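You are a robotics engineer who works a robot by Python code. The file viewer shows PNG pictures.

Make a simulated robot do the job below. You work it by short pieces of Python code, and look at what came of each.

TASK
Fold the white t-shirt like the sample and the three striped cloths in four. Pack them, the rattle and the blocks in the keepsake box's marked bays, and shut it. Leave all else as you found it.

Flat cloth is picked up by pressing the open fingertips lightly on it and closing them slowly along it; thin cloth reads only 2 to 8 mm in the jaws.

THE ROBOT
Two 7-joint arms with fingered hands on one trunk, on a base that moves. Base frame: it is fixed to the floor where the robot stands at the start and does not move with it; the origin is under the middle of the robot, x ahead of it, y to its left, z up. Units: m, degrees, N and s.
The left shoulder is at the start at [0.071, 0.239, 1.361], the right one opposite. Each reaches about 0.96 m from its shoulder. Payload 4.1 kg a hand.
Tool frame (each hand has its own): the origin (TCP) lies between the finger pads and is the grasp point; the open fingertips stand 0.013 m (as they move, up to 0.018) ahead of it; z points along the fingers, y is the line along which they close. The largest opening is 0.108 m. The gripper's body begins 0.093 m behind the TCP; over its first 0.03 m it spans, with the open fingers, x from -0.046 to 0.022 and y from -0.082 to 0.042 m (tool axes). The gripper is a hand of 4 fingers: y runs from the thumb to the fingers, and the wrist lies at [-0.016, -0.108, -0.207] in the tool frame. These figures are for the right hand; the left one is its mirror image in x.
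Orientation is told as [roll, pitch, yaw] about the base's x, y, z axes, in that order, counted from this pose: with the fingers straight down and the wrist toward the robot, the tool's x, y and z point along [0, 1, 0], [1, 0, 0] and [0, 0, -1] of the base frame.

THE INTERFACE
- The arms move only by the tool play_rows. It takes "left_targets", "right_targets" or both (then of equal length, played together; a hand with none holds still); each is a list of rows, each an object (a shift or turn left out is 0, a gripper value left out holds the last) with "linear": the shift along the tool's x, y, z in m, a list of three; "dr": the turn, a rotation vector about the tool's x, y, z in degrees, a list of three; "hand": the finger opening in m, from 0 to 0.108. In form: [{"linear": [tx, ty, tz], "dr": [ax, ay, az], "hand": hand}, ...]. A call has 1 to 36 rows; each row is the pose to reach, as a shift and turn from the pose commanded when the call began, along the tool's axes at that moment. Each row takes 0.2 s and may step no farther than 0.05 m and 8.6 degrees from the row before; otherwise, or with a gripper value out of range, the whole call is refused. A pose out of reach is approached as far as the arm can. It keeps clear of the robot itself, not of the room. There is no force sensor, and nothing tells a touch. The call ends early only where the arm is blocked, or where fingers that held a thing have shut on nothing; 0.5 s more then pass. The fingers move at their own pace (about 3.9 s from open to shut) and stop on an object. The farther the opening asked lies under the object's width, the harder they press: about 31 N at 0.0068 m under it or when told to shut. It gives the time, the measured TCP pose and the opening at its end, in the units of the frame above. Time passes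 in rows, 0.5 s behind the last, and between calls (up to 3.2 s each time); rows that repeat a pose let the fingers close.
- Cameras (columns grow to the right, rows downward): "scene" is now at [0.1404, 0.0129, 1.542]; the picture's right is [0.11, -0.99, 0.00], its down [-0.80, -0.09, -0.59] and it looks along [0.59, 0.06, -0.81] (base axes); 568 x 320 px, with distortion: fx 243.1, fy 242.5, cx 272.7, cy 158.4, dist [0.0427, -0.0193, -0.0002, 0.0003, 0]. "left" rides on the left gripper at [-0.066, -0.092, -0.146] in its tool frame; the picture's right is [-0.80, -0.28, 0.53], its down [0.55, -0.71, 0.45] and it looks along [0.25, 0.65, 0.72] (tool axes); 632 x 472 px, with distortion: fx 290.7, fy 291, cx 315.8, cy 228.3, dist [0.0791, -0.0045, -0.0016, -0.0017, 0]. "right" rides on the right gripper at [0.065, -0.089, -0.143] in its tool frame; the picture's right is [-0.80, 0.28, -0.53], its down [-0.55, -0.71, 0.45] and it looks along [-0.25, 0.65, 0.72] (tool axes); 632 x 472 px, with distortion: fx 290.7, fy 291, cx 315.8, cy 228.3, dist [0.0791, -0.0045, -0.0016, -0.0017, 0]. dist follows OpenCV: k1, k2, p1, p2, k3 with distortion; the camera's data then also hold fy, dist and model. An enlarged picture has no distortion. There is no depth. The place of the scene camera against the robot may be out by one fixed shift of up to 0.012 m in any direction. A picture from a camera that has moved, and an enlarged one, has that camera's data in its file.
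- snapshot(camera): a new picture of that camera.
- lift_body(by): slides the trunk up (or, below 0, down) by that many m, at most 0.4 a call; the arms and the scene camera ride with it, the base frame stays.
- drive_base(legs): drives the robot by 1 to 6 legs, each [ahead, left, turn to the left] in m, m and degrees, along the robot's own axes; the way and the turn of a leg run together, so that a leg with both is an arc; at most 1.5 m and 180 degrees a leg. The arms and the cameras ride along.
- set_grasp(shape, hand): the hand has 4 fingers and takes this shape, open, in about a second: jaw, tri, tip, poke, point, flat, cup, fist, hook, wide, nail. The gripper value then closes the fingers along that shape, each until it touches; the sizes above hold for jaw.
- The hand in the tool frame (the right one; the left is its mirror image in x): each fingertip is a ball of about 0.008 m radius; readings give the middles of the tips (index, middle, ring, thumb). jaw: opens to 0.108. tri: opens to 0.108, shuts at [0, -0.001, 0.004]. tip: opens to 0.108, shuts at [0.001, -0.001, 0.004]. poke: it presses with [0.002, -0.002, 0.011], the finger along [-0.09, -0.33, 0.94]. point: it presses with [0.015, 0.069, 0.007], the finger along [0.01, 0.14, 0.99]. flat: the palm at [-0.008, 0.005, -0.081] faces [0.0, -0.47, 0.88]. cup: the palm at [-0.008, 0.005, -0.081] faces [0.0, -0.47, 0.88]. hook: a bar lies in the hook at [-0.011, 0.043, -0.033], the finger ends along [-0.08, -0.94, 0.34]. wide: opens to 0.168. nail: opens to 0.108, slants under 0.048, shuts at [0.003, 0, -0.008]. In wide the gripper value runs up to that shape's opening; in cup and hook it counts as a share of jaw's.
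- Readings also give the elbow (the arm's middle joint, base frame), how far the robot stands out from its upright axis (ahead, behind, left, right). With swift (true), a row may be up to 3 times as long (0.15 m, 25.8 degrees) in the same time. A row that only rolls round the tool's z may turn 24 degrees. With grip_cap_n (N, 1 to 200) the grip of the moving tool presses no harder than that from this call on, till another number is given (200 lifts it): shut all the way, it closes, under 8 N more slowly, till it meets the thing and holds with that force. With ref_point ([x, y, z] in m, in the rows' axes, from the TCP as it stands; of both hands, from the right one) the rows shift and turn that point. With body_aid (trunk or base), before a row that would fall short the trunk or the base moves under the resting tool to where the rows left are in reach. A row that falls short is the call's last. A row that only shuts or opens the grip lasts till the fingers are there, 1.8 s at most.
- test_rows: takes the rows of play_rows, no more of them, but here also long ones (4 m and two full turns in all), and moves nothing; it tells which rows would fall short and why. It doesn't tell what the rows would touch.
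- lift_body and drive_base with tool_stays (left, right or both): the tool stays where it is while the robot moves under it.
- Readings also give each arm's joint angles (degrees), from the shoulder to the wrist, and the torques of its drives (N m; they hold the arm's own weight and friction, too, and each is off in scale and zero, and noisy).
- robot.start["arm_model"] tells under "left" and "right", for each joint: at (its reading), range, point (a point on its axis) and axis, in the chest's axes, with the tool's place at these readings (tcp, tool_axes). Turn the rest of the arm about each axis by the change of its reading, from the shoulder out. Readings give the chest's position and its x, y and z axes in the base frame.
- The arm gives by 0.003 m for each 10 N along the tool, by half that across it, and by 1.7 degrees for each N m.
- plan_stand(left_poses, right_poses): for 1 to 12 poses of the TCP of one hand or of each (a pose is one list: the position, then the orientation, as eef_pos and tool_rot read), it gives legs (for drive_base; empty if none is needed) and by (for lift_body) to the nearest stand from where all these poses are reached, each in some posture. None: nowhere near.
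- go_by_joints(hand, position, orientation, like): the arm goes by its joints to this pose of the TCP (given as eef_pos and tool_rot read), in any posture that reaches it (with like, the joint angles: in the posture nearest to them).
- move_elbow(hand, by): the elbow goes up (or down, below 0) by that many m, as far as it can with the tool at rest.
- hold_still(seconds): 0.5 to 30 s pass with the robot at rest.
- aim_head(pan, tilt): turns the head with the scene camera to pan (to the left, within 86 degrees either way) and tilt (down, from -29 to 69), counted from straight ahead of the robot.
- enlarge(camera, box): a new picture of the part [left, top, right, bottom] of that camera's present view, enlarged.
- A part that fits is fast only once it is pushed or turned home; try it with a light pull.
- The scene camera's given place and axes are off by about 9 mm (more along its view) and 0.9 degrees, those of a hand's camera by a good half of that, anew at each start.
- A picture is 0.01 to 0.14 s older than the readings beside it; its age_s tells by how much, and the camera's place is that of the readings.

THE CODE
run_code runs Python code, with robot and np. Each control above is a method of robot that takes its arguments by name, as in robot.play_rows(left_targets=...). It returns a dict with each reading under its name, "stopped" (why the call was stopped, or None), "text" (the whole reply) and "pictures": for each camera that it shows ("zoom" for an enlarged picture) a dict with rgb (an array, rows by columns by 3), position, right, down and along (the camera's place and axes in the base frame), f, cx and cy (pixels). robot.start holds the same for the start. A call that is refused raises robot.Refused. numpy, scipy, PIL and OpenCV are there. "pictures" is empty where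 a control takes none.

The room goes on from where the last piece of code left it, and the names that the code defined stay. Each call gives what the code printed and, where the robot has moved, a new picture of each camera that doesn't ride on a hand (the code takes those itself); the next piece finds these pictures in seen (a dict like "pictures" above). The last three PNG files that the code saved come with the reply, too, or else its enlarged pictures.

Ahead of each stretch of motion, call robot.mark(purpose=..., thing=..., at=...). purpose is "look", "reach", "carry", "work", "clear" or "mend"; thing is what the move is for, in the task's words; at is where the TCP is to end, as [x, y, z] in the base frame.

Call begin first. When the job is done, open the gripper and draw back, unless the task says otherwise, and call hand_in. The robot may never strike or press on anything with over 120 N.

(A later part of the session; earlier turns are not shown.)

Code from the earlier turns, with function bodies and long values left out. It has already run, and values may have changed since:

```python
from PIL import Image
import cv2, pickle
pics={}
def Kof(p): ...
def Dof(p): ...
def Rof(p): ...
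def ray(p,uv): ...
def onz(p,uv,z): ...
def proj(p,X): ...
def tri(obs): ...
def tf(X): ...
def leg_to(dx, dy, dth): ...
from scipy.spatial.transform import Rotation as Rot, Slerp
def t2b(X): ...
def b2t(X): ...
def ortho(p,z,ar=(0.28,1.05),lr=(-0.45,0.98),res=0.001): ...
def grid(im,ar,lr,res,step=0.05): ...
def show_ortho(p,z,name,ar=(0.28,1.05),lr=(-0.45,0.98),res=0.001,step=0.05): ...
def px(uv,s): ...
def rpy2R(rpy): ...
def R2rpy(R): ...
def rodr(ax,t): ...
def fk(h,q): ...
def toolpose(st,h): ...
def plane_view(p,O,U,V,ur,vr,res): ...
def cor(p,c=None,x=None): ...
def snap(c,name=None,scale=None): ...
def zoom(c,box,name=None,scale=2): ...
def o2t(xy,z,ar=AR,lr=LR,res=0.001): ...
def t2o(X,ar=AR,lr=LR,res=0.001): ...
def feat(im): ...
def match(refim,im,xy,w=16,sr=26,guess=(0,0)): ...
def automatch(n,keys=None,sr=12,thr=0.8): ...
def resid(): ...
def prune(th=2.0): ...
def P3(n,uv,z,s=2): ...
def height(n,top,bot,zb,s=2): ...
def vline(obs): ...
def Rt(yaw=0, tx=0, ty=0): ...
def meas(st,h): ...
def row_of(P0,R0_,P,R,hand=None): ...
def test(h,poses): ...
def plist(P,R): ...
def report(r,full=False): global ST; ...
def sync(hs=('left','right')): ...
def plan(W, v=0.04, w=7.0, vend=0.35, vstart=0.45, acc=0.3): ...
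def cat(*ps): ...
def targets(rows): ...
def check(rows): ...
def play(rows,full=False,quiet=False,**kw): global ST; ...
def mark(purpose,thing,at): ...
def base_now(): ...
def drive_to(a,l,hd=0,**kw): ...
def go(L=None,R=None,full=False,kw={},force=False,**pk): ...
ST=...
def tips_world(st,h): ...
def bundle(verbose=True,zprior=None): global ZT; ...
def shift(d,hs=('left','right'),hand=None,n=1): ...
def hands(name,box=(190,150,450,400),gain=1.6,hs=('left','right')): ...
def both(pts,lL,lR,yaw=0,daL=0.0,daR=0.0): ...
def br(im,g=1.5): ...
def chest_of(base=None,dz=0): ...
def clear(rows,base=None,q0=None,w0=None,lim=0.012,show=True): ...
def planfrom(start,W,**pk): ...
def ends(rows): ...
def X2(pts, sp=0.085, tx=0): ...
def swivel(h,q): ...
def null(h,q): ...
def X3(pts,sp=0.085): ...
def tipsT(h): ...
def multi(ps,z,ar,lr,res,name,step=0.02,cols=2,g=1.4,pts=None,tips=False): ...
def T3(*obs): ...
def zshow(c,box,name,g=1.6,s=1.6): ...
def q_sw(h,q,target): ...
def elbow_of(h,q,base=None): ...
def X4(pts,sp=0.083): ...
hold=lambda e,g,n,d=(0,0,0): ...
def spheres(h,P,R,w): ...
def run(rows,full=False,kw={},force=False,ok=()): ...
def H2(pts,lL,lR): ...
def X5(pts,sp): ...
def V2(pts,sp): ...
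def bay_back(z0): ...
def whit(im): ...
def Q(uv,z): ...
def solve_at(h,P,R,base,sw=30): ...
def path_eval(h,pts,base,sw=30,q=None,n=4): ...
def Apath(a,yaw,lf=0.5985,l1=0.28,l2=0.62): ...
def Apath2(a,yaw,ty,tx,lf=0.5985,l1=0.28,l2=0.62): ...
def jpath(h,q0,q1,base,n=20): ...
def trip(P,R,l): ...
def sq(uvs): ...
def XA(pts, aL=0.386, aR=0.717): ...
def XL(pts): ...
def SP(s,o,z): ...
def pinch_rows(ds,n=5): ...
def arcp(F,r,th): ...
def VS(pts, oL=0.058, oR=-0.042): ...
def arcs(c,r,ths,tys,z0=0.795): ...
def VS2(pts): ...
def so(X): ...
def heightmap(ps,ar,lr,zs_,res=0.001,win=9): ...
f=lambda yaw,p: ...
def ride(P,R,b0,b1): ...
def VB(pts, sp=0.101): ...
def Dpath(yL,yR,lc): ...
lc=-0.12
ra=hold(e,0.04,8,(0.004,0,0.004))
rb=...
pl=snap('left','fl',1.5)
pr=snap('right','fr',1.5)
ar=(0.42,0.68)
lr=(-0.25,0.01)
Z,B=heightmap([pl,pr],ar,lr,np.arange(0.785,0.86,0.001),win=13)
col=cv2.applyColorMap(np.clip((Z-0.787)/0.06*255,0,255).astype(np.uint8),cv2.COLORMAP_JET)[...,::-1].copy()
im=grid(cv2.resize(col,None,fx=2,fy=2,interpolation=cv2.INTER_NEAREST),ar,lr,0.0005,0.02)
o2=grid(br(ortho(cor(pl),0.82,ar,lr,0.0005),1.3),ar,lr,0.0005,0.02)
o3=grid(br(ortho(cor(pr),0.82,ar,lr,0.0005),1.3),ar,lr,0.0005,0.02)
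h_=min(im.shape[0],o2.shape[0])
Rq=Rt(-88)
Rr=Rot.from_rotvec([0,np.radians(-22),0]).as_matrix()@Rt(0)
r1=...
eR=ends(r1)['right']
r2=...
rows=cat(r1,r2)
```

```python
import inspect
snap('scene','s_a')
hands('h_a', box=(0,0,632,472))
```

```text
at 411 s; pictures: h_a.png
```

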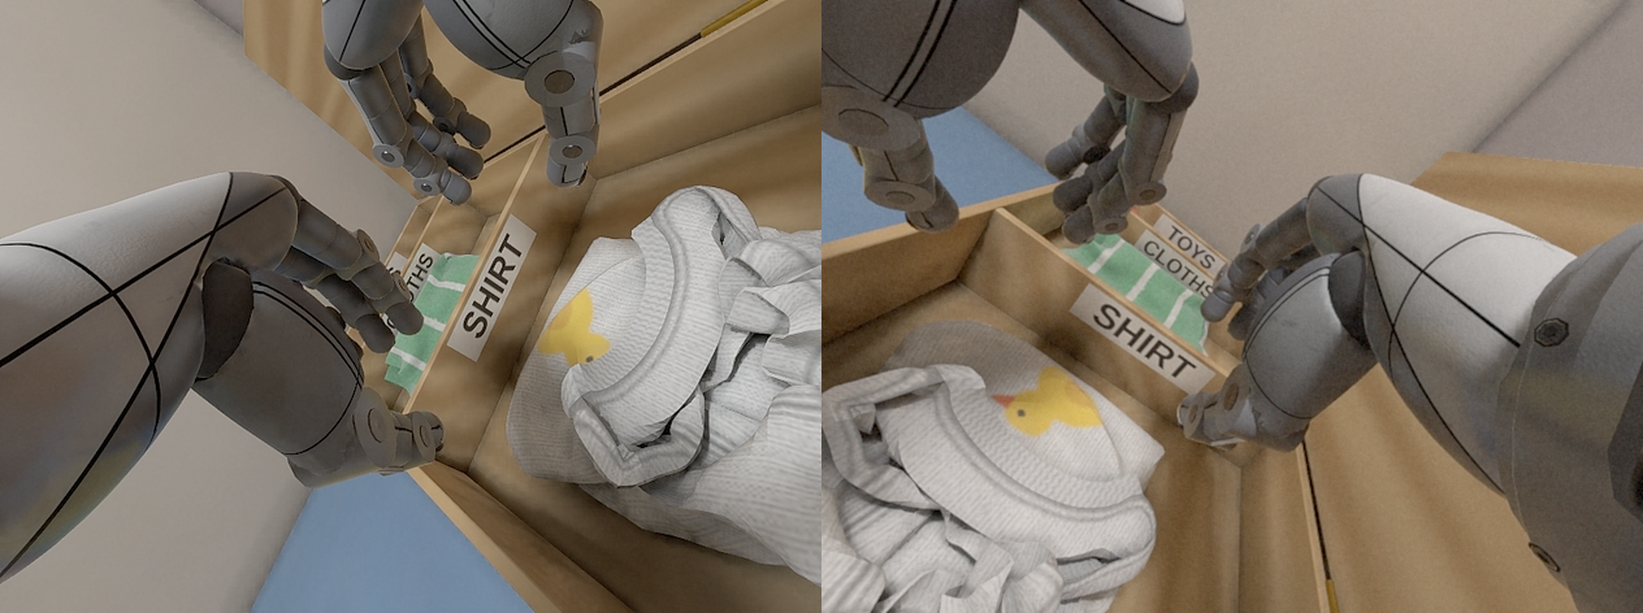

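```python
for i in range(0,32,1):
    print(i, np.round(rows['left'][i][0],3), rows['left'][i][2], np.round(rows['left'][i][1][:,2],2), np.round(rows['left'][i][1][:,1],2),'|', np.round(rows['right'][i][0],3))
clear(rows); print(check(rows))
zshow('scene',(300,60,500,260),'s_b')
```

```text
0 [ 0.576 -0.052  0.915] 0.058 [ 0.44 -0.   -0.9 ] [ 0.68 -0.65  0.34] | [ 0.585 -0.169  0.916]
1 [ 0.577 -0.053  0.915] 0.058 [ 0.4   0.   -0.92] [ 0.65 -0.71  0.28] | [ 0.601 -0.177  0.919]
2 [ 0.58  -0.055  0.915] 0.058 [ 0.35  0.   -0.94] [ 0.59 -0.78  0.22] | [ 0.622 -0.187  0.921]
3 [ 0.582 -0.057  0.915] 0.058 [ 0.29  0.   -0.96] [ 0.53 -0.84  0.16] | [ 0.642 -0.195  0.923]
4 [ 0.585 -0.06   0.915] 0.058 [ 0.24 -0.   -0.97] [ 0.44 -0.89  0.11] | [ 0.662 -0.201  0.925]
5 [ 0.589 -0.066  0.913] 0.058 [ 0.18 -0.01 -0.98] [ 0.35 -0.93  0.07] | [ 0.68  -0.205  0.927]
6 [ 0.593 -0.074  0.909] 0.058 [ 0.12 -0.01 -0.99] [ 0.26 -0.97  0.04] | [ 0.695 -0.208  0.928]
7 [ 0.597 -0.084  0.904] 0.058 [ 0.07 -0.01 -1.  ] [ 0.16 -0.99  0.02] | [ 0.711 -0.212  0.929]
8 [ 0.602 -0.098  0.893] 0.058 [ 0.01 -0.   -1.  ] [ 0.05 -1.    0.  ] | [ 0.73  -0.214  0.93 ]
9 [ 0.605 -0.112  0.869] 0.058 [-0.  0. -1.] [ 0.03 -1.   -0.  ] | [ 0.749 -0.214  0.93 ]
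10 [ 0.606 -0.117  0.848] 0.058 [-0.  0. -1.] [ 0.03 -1.   -0.  ] | [ 0.756 -0.212  0.93 ]
11 [ 0.606 -0.12   0.835] 0.058 [-0.  0. -1.] [ 0.03 -1.   -0.  ] | [ 0.76 -0.21  0.93]
12 [ 0.601 -0.12   0.825] None [-0.  0. -1.] [ 0.03 -1.   -0.  ] | [ 0.76 -0.21  0.93]
13 [ 0.587 -0.12   0.82 ] None [ 0. -0. -1.] [ 0.03 -1.    0.  ] | [ 0.76 -0.21  0.93]
14 [ 0.571 -0.12   0.819] None [ 0. -0. -1.] [ 0.03 -1.    0.  ] | [ 0.76 -0.21  0.93]
15 [ 0.556 -0.12   0.819] None [ 0. -0. -1.] [ 0.03 -1.    0.  ] | [ 0.76 -0.21  0.93]
16 [ 0.54  -0.12   0.819] None [ 0. -0. -1.] [ 0.03 -1.    0.  ] | [ 0.76 -0.21  0.93]
17 [ 0.524 -0.12   0.819] None [ 0. -0. -1.] [ 0.03 -1.    0.  ] | [ 0.76 -0.21  0.93]
18 [ 0.508 -0.12   0.819] None [ 0. -0. -1.] [ 0.03 -1.    0.  ] | [ 0.76 -0.21  0.93]
19 [ 0.492 -0.12   0.818] None [ 0. -0. -1.] [ 0.03 -1.    0.  ] | [ 0.76 -0.21  0.93]
20 [ 0.476 -0.12   0.818] None [ 0. -0. -1.] [ 0.03 -1.    0.  ] | [ 0.76 -0.21  0.93]
21 [ 0.462 -0.12   0.822] None [ 0. -0. -1.] [ 0.03 -1.    0.  ] | [ 0.76 -0.21  0.93]
22 [ 0.46  -0.119  0.837] None [ 0. -0. -1.] [ 0.03 -1.    0.  ] | [ 0.76 -0.21  0.93]
23 [ 0.461 -0.118  0.853] None [ 0. -0. -1.] [ 0.03 -1.    0.  ] | [ 0.76 -0.21  0.93]
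24 [ 0.462 -0.116  0.869] None [ 0. -0. -1.] [ 0.03 -1.    0.  ] | [ 0.76 -0.21  0.93]
25 [ 0.464 -0.112  0.884] None [ 0. -0. -1.] [ 0.03 -1.    0.  ] | [ 0.76 -0.21  0.93]
26 [ 0.467 -0.104  0.897] None [-0.  0. -1.] [ 0.05 -1.   -0.  ] | [ 0.76 -0.21  0.93]
27 [ 0.472 -0.091  0.905] None [-0.  0. -1.] [ 0.08 -1.   -0.  ] | [ 0.76 -0.21  0.93]
28 [ 0.477 -0.077  0.91 ] None [-0.  0. -1.] [ 0.13 -0.99 -0.  ] | [ 0.76 -0.21  0.93]
29 [ 0.482 -0.062  0.913] None [-0.  0. -1.] [ 0.18 -0.98 -0.  ] | [ 0.76 -0.21  0.93]
30 [ 0.487 -0.049  0.915] None [-0.  0. -1.] [ 0.23 -0.97 -0.  ] | [ 0.76 -0.21  0.93]
31 [ 0.49  -0.04   0.915] None [ 0. -0. -1.] [ 0.26 -0.97  0.  ] | [ 0.76 -0.21  0.93]
right ik worst [ 0.     0.008 10.   ] q end [ 20.  38. -19.  97.  25. -45.  20.] elbow end [ 0.25 -0.22  1.02] l range [-0.23 -0.2 ]
left ik worst [ 0.     0.018 12.   ] q end [ 66.  12. -90. 107.  31. -59.  58.] elbow end [0.58 0.39 1.15] l range [0.3  0.39]
close: {}
(32, ['every row is in reach'])
at 411 s; pictures: scene, s_b.png
```

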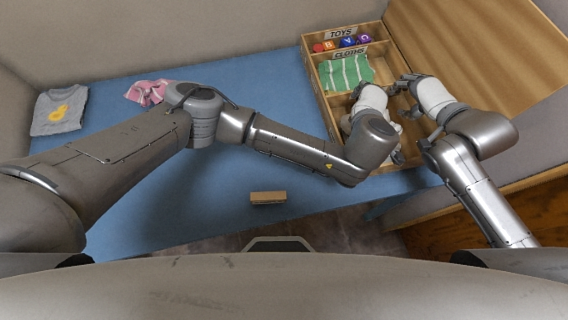

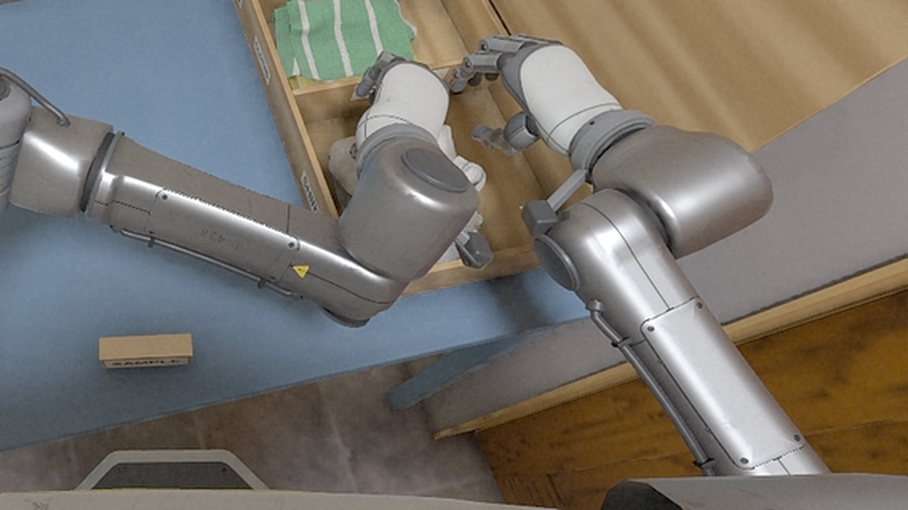

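```python
mark('work','white t-shirt',(0.46,-0.12,0.825))
run(rows)
hands('h_b', box=(0,0,632,472))
zshow('scene',(300,40,460,200),'s_c')
```

```text
close {}
L [ 0.4909 -0.0402  0.9152] err mm [ 0.9 -0.2  0.2] deg [-0.2 -0.   0.1] w 0.0557 elbow [0.58 0.4  1.14]
R [ 0.7598 -0.2099  0.9302] err mm [-0.2  0.1  0.2] deg [ 0.1  0.  -0. ] w 0.0327 elbow [ 0.24 -0.22  1.02]
base [0.115 0.274] -11.5 chest z 1.2989 out [0.78, 0.29, 0.31, 0.54] t 417.6
at 418 s; pictures: scene, h_b.png, s_c.png
```

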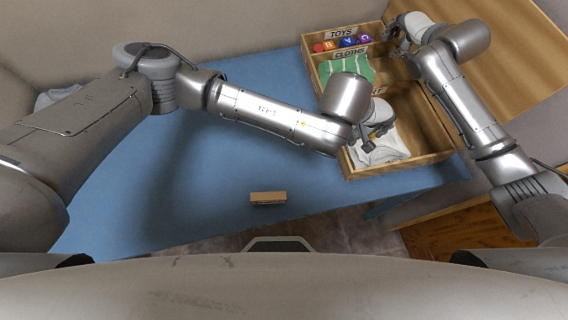

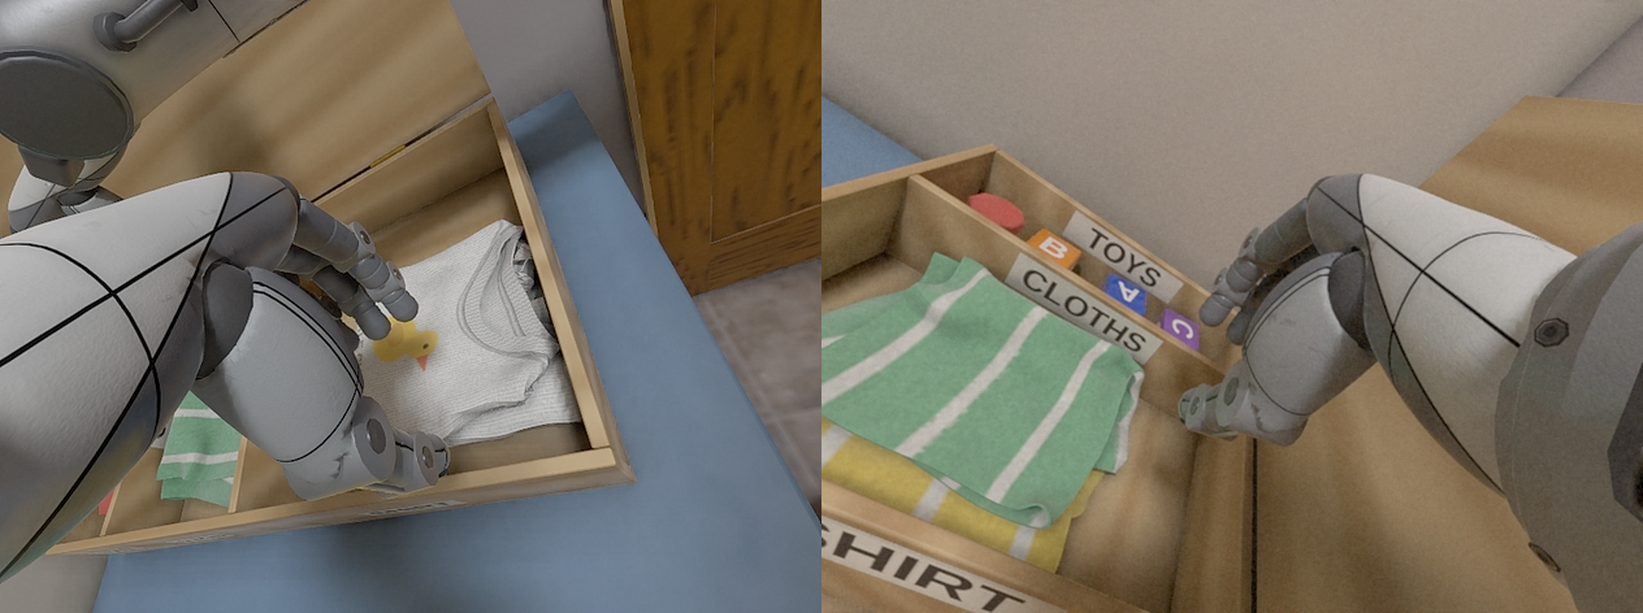

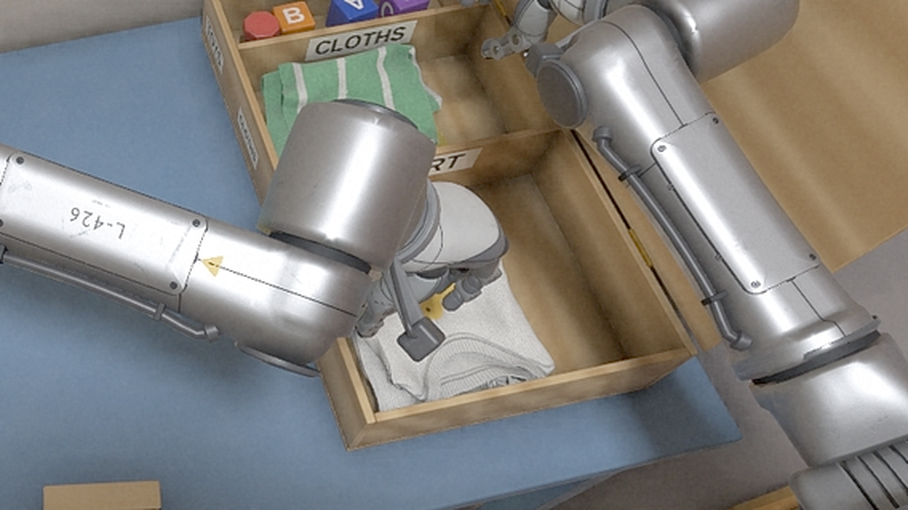

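```python
zl=zshow('left',(250,140,490,380),'sh_l',1.5,1.6)
zs=zshow('scene',(335,110,425,190),'sh_s',1.5,1.6)
multi([zl,zs],0.81,(0.41,0.69),(-0.3,0.0),0.0005,'sh_o',step=0.02)
```

```text
at 418 s; pictures: sh_l.png, sh_s.png, sh_o.png
```

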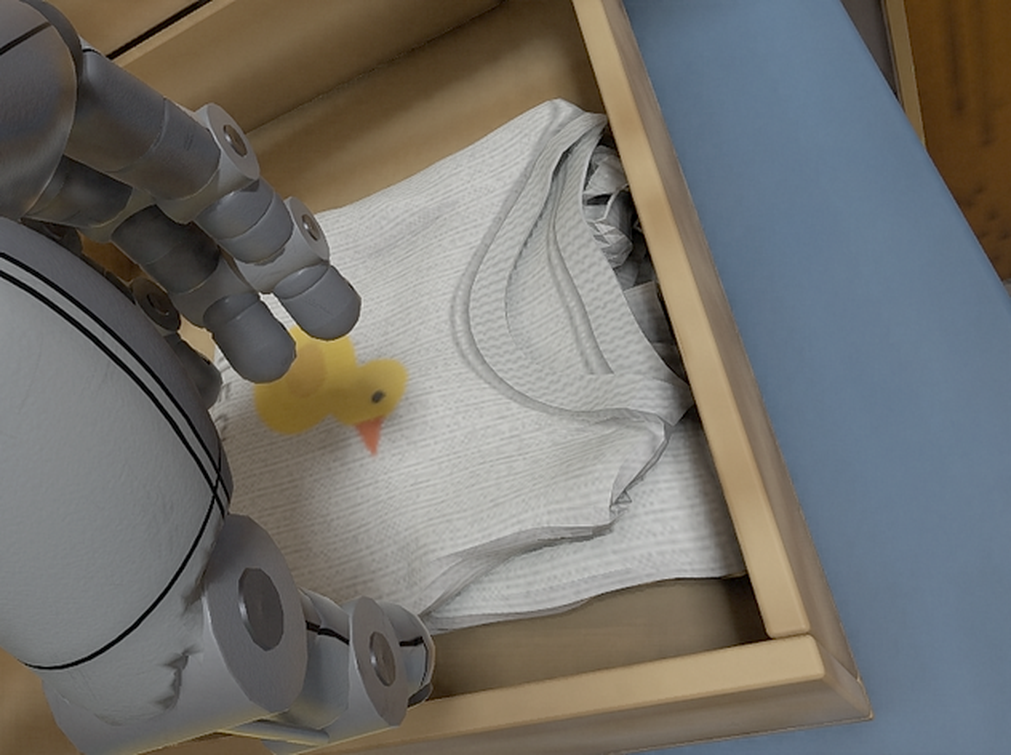

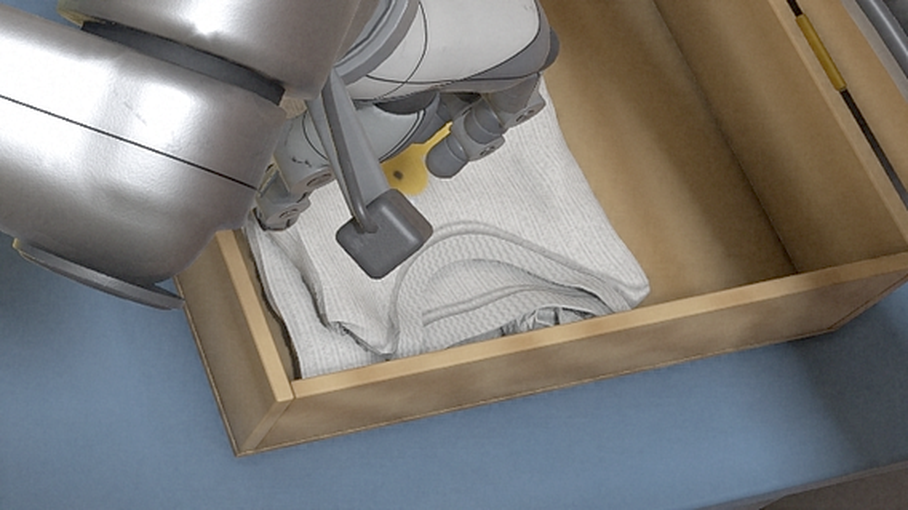

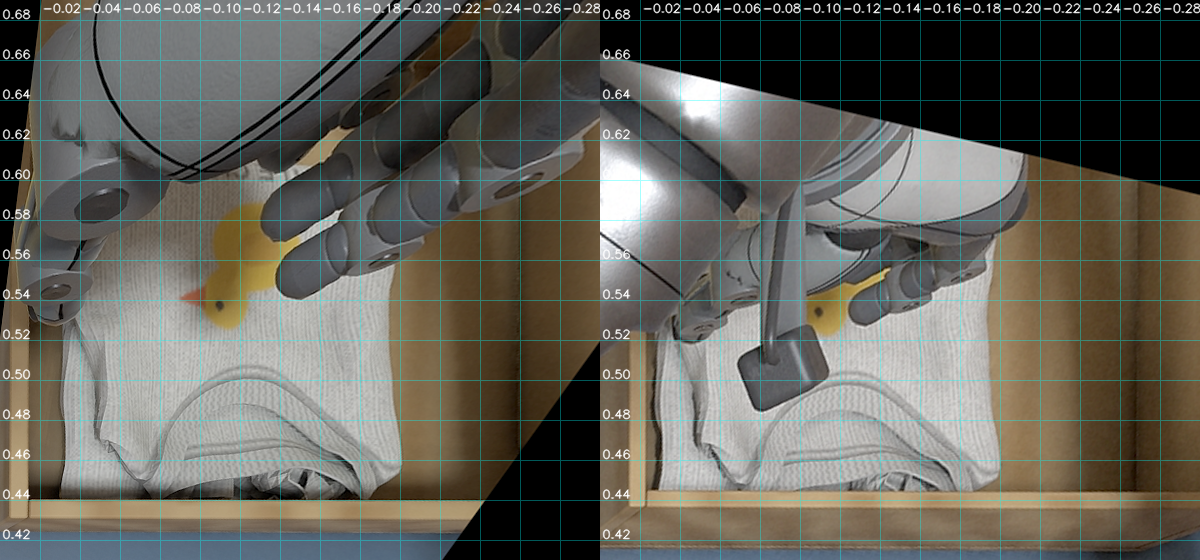

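```python
for nm,a,b in [('eye',(377,397),(398,175)),('Lsh',(668,425),(388,353)),('Rsh',(556,100),(648,285)),('Lsh2',(612,518),(330,328)),('collar',(458,300),(470,226)),('inner',(606,374),(424,321))]:
    print(nm,T3(('sh_l',a,1.6),('sh_s',b,1.6)))
```

```text
eye (array([ 0.5187, -0.0899,  0.8452]), [[0.3, -1.4], [-0.9, -0.1]])
Lsh (array([ 0.4501, -0.0737,  0.8048]), [[0.0, 0.6], [0.4, -0.0]])
Rsh (array([ 0.4549, -0.1996,  0.8091]), [[0.7, 0.2], [0.1, -0.6]])
Lsh2 (array([ 0.4756, -0.0601,  0.7846]), [[1.5, -2.1], [-1.4, -0.9]])
collar (array([ 0.4944, -0.1208,  0.8298]), [[2.5, -0.4], [-0.3, -1.7]])
inner (array([ 0.4667, -0.1027,  0.7893]), [[-0.2, -0.5], [-0.4, 0.1]])
at 418 s; pictures: none, as the robot has not moved
```

```python
zl=zshow('left',(370,160,470,300),'sh_l2',1.6,1.8)
zs=zshow('scene',(360,140,415,180),'sh_s2',1.6,1.6)
print(b2t(cor(zl)['position']), b2t(cor(zs)['position']))
print([k for k in pics][-40:])
```

```text
[0.406  0.0328 1.0575] [0.2398 0.2382 1.4697]
['zb', 'zc', 'z0', 'h0l', 'h0r', 'gl', 'gr', 'zr', 'zl', 'zl2', 'gzl', 'gzr', 'zt', 'pk0', 'zs', 'tr', 'rat', 'gside', 'sh0', 'shl', 'shr', 'sl', 'zs2', 'sh1', 'pl', 'pr', 'ps', 'fl', 'fr', 's_a', 'h_al', 'h_ar', 's_b', 'h_bl', 'h_br', 's_c', 'sh_l', 'sh_s', 'sh_l2', 'sh_s2']
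at 418 s; pictures: sh_l2.png, sh_s2.png
```

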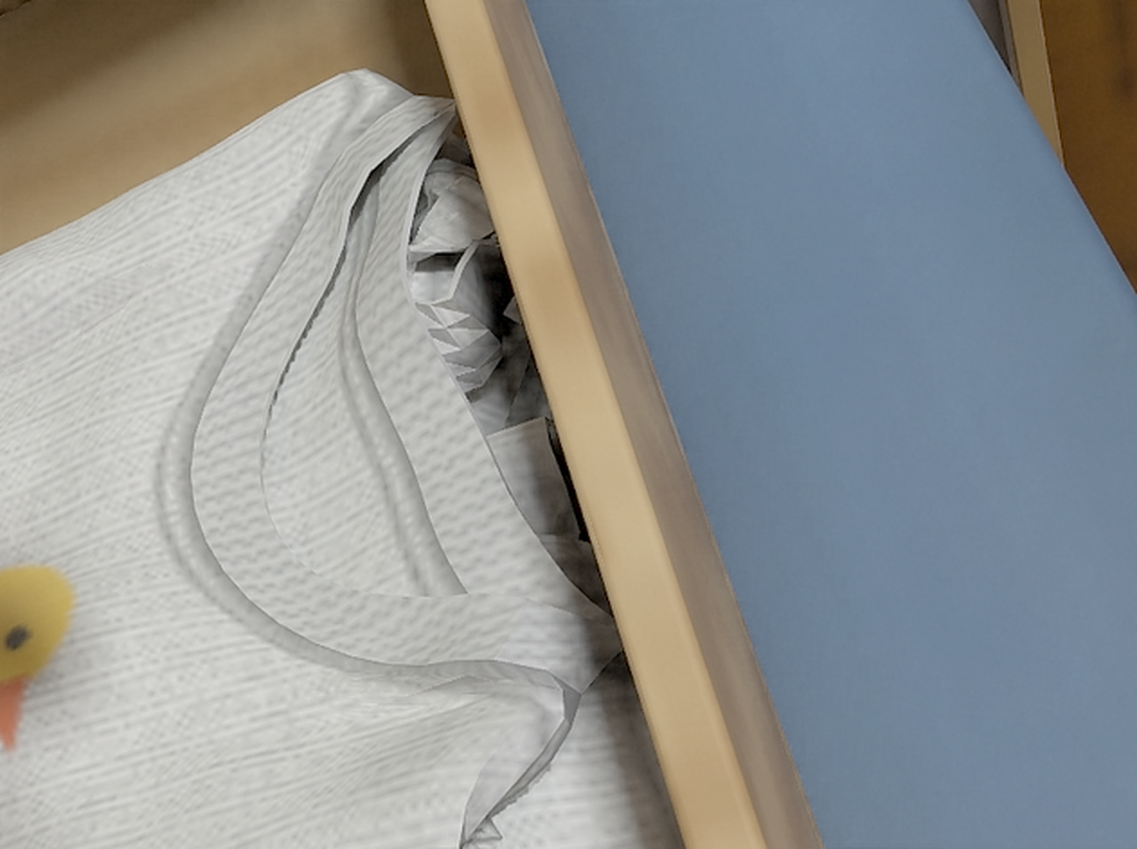

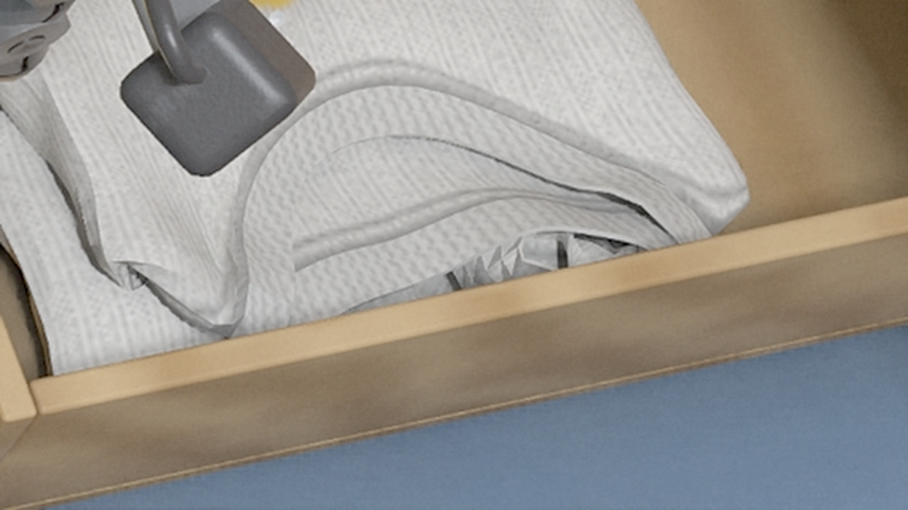

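```python
zr=zshow('right',(0,160,300,472),'gr_r',1.5,1.6)
zs=zshow('scene',(312,48,392,108),'gr_s',1.5,1.6)
multi([zr,zs],0.803,(0.67,0.89),(-0.3,0.0),0.0005,'gr_o',step=0.02)
print(b2t(cor(zr)['position']))
```

```text
[ 0.6068 -0.1492  1.0368]
at 418 s; pictures: gr_r.png, gr_s.png, gr_o.png
```

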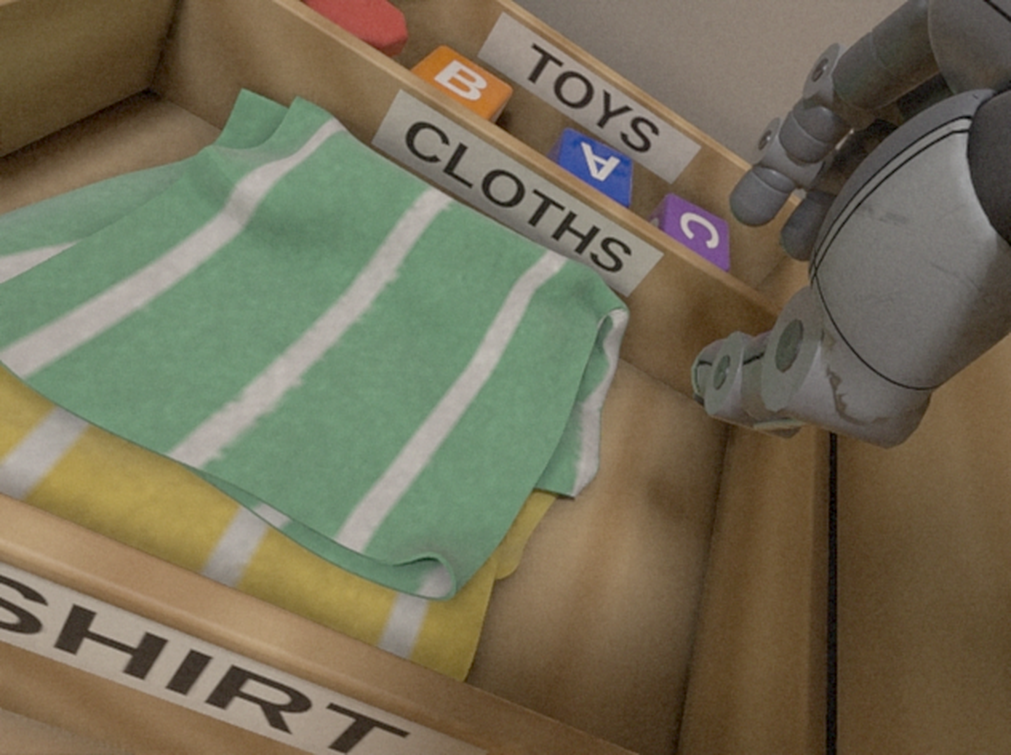

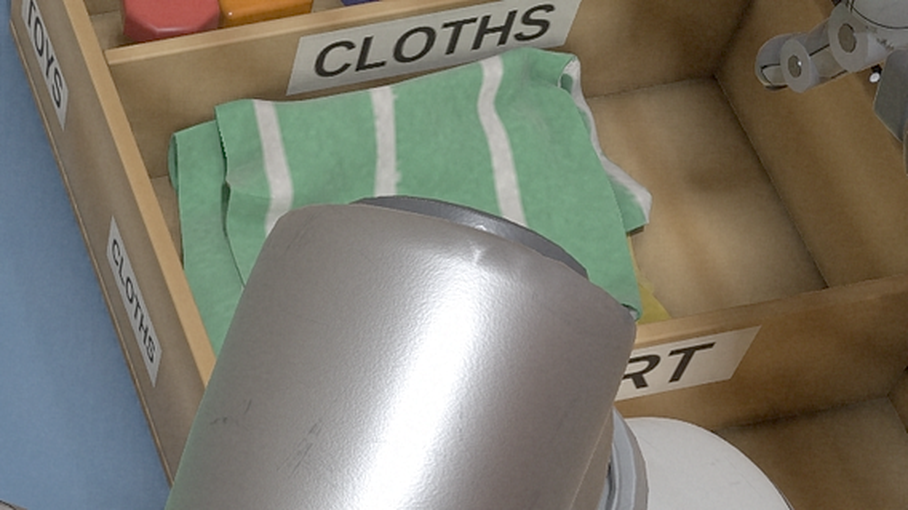

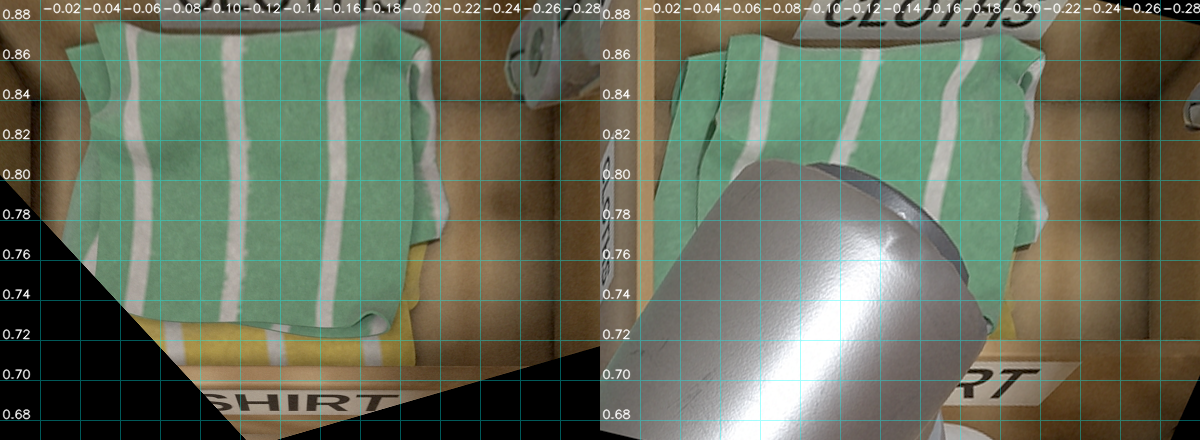

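```python
ks=['gside','zr','zl','zl2','gzl','gzr','zt','tr']
for k in ks: print(k, pics[k]['rgb'].shape, np.round(b2t(cor(pics[k])['position']),3))
ims=[np.array(Image.fromarray(br(pics[k]['rgb'],1.5)).resize((560,400))) for k in ks]
Image.fromarray(np.vstack([np.hstack(ims[i:i+3]+[ims[0]*0]*(3-len(ims[i:i+3]))) for i in range(0,len(ims),3)])).save('old.png')
multi([pics['s_b'],pics['gside']],0.803,(0.67,0.89),(-0.26,0.04),0.0005,'gr_o2',step=0.02)
```

```text
gside (472, 632, 3) [0.882 0.07  1.055]
zr (472, 632, 3) [0.539 0.591 1.017]
zl (472, 632, 3) [0.319 0.666 1.005]
zl2 (472, 632, 3) [0.322 0.55  0.963]
gzl (472, 632, 3) [ 0.673 -0.049  1.059]
gzr (472, 632, 3) [ 0.674 -0.127  1.072]
zt (319, 568, 3) [0.359 0.338 1.531]
tr (472, 632, 3) [ 0.945 -0.116  1.04 ]
at 418 s; pictures: old.png, gr_o2.png
```

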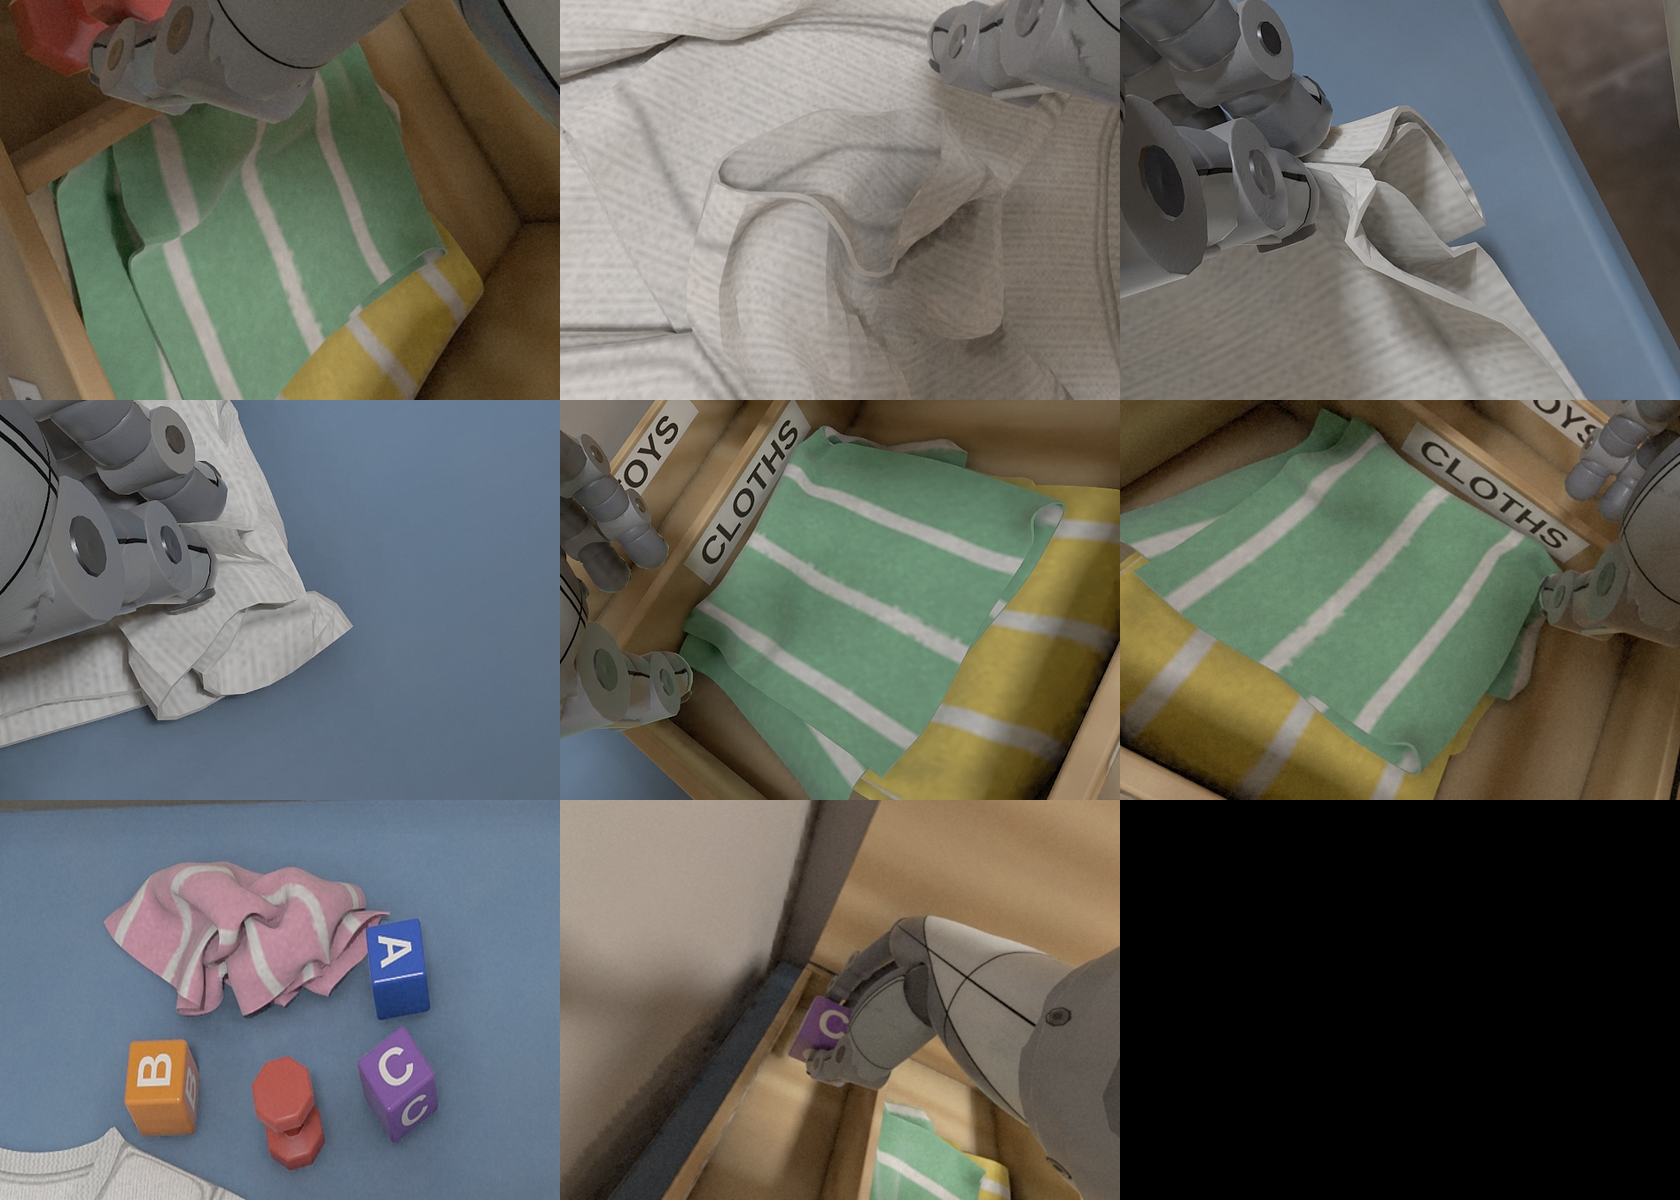

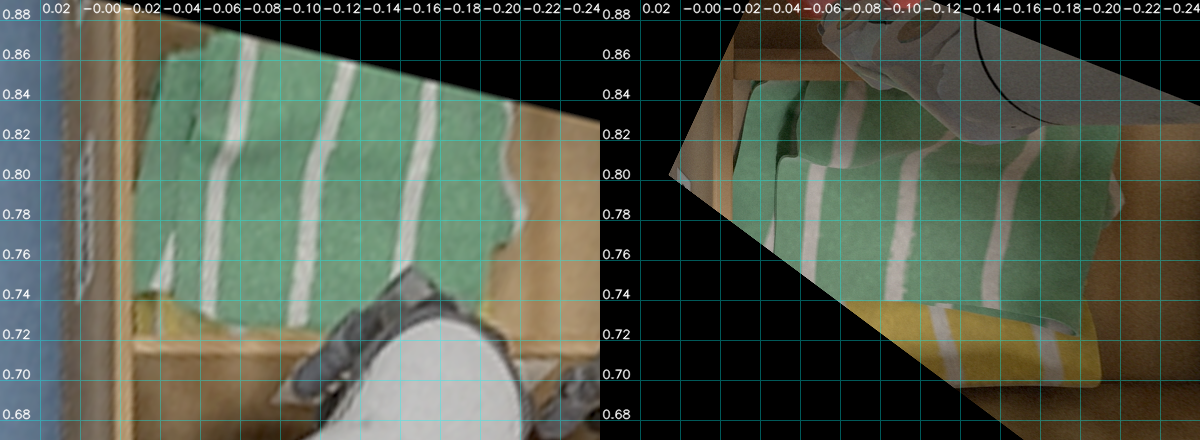

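```python
zr2=zshow('right',(70,330,190,450),'gr_r2',1.6,1.7)
def crop(n,box,s,name,g=1.6):
    im=Image.fromarray(br(pics[n]['rgb'],g)).crop(box); return np.array(im.resize((int(im.width*s),int(im.height*s)),Image.LANCZOS))
A=crop('gzl',(440,40,632,232),4,''); B=crop('gzr',(240,280,432,472),4,'')
Image.fromarray(np.hstack([A,B])).save('tube.png')
multi([pics['gzl'],pics['gzr'],pics['gr_r'],pics['gside']],0.803,(0.68,0.80),(-0.25,-0.11),0.0002,'gr_o3',step=0.01)
```

```text
at 418 s; pictures: gr_r2.png, tube.png, gr_o3.png
```

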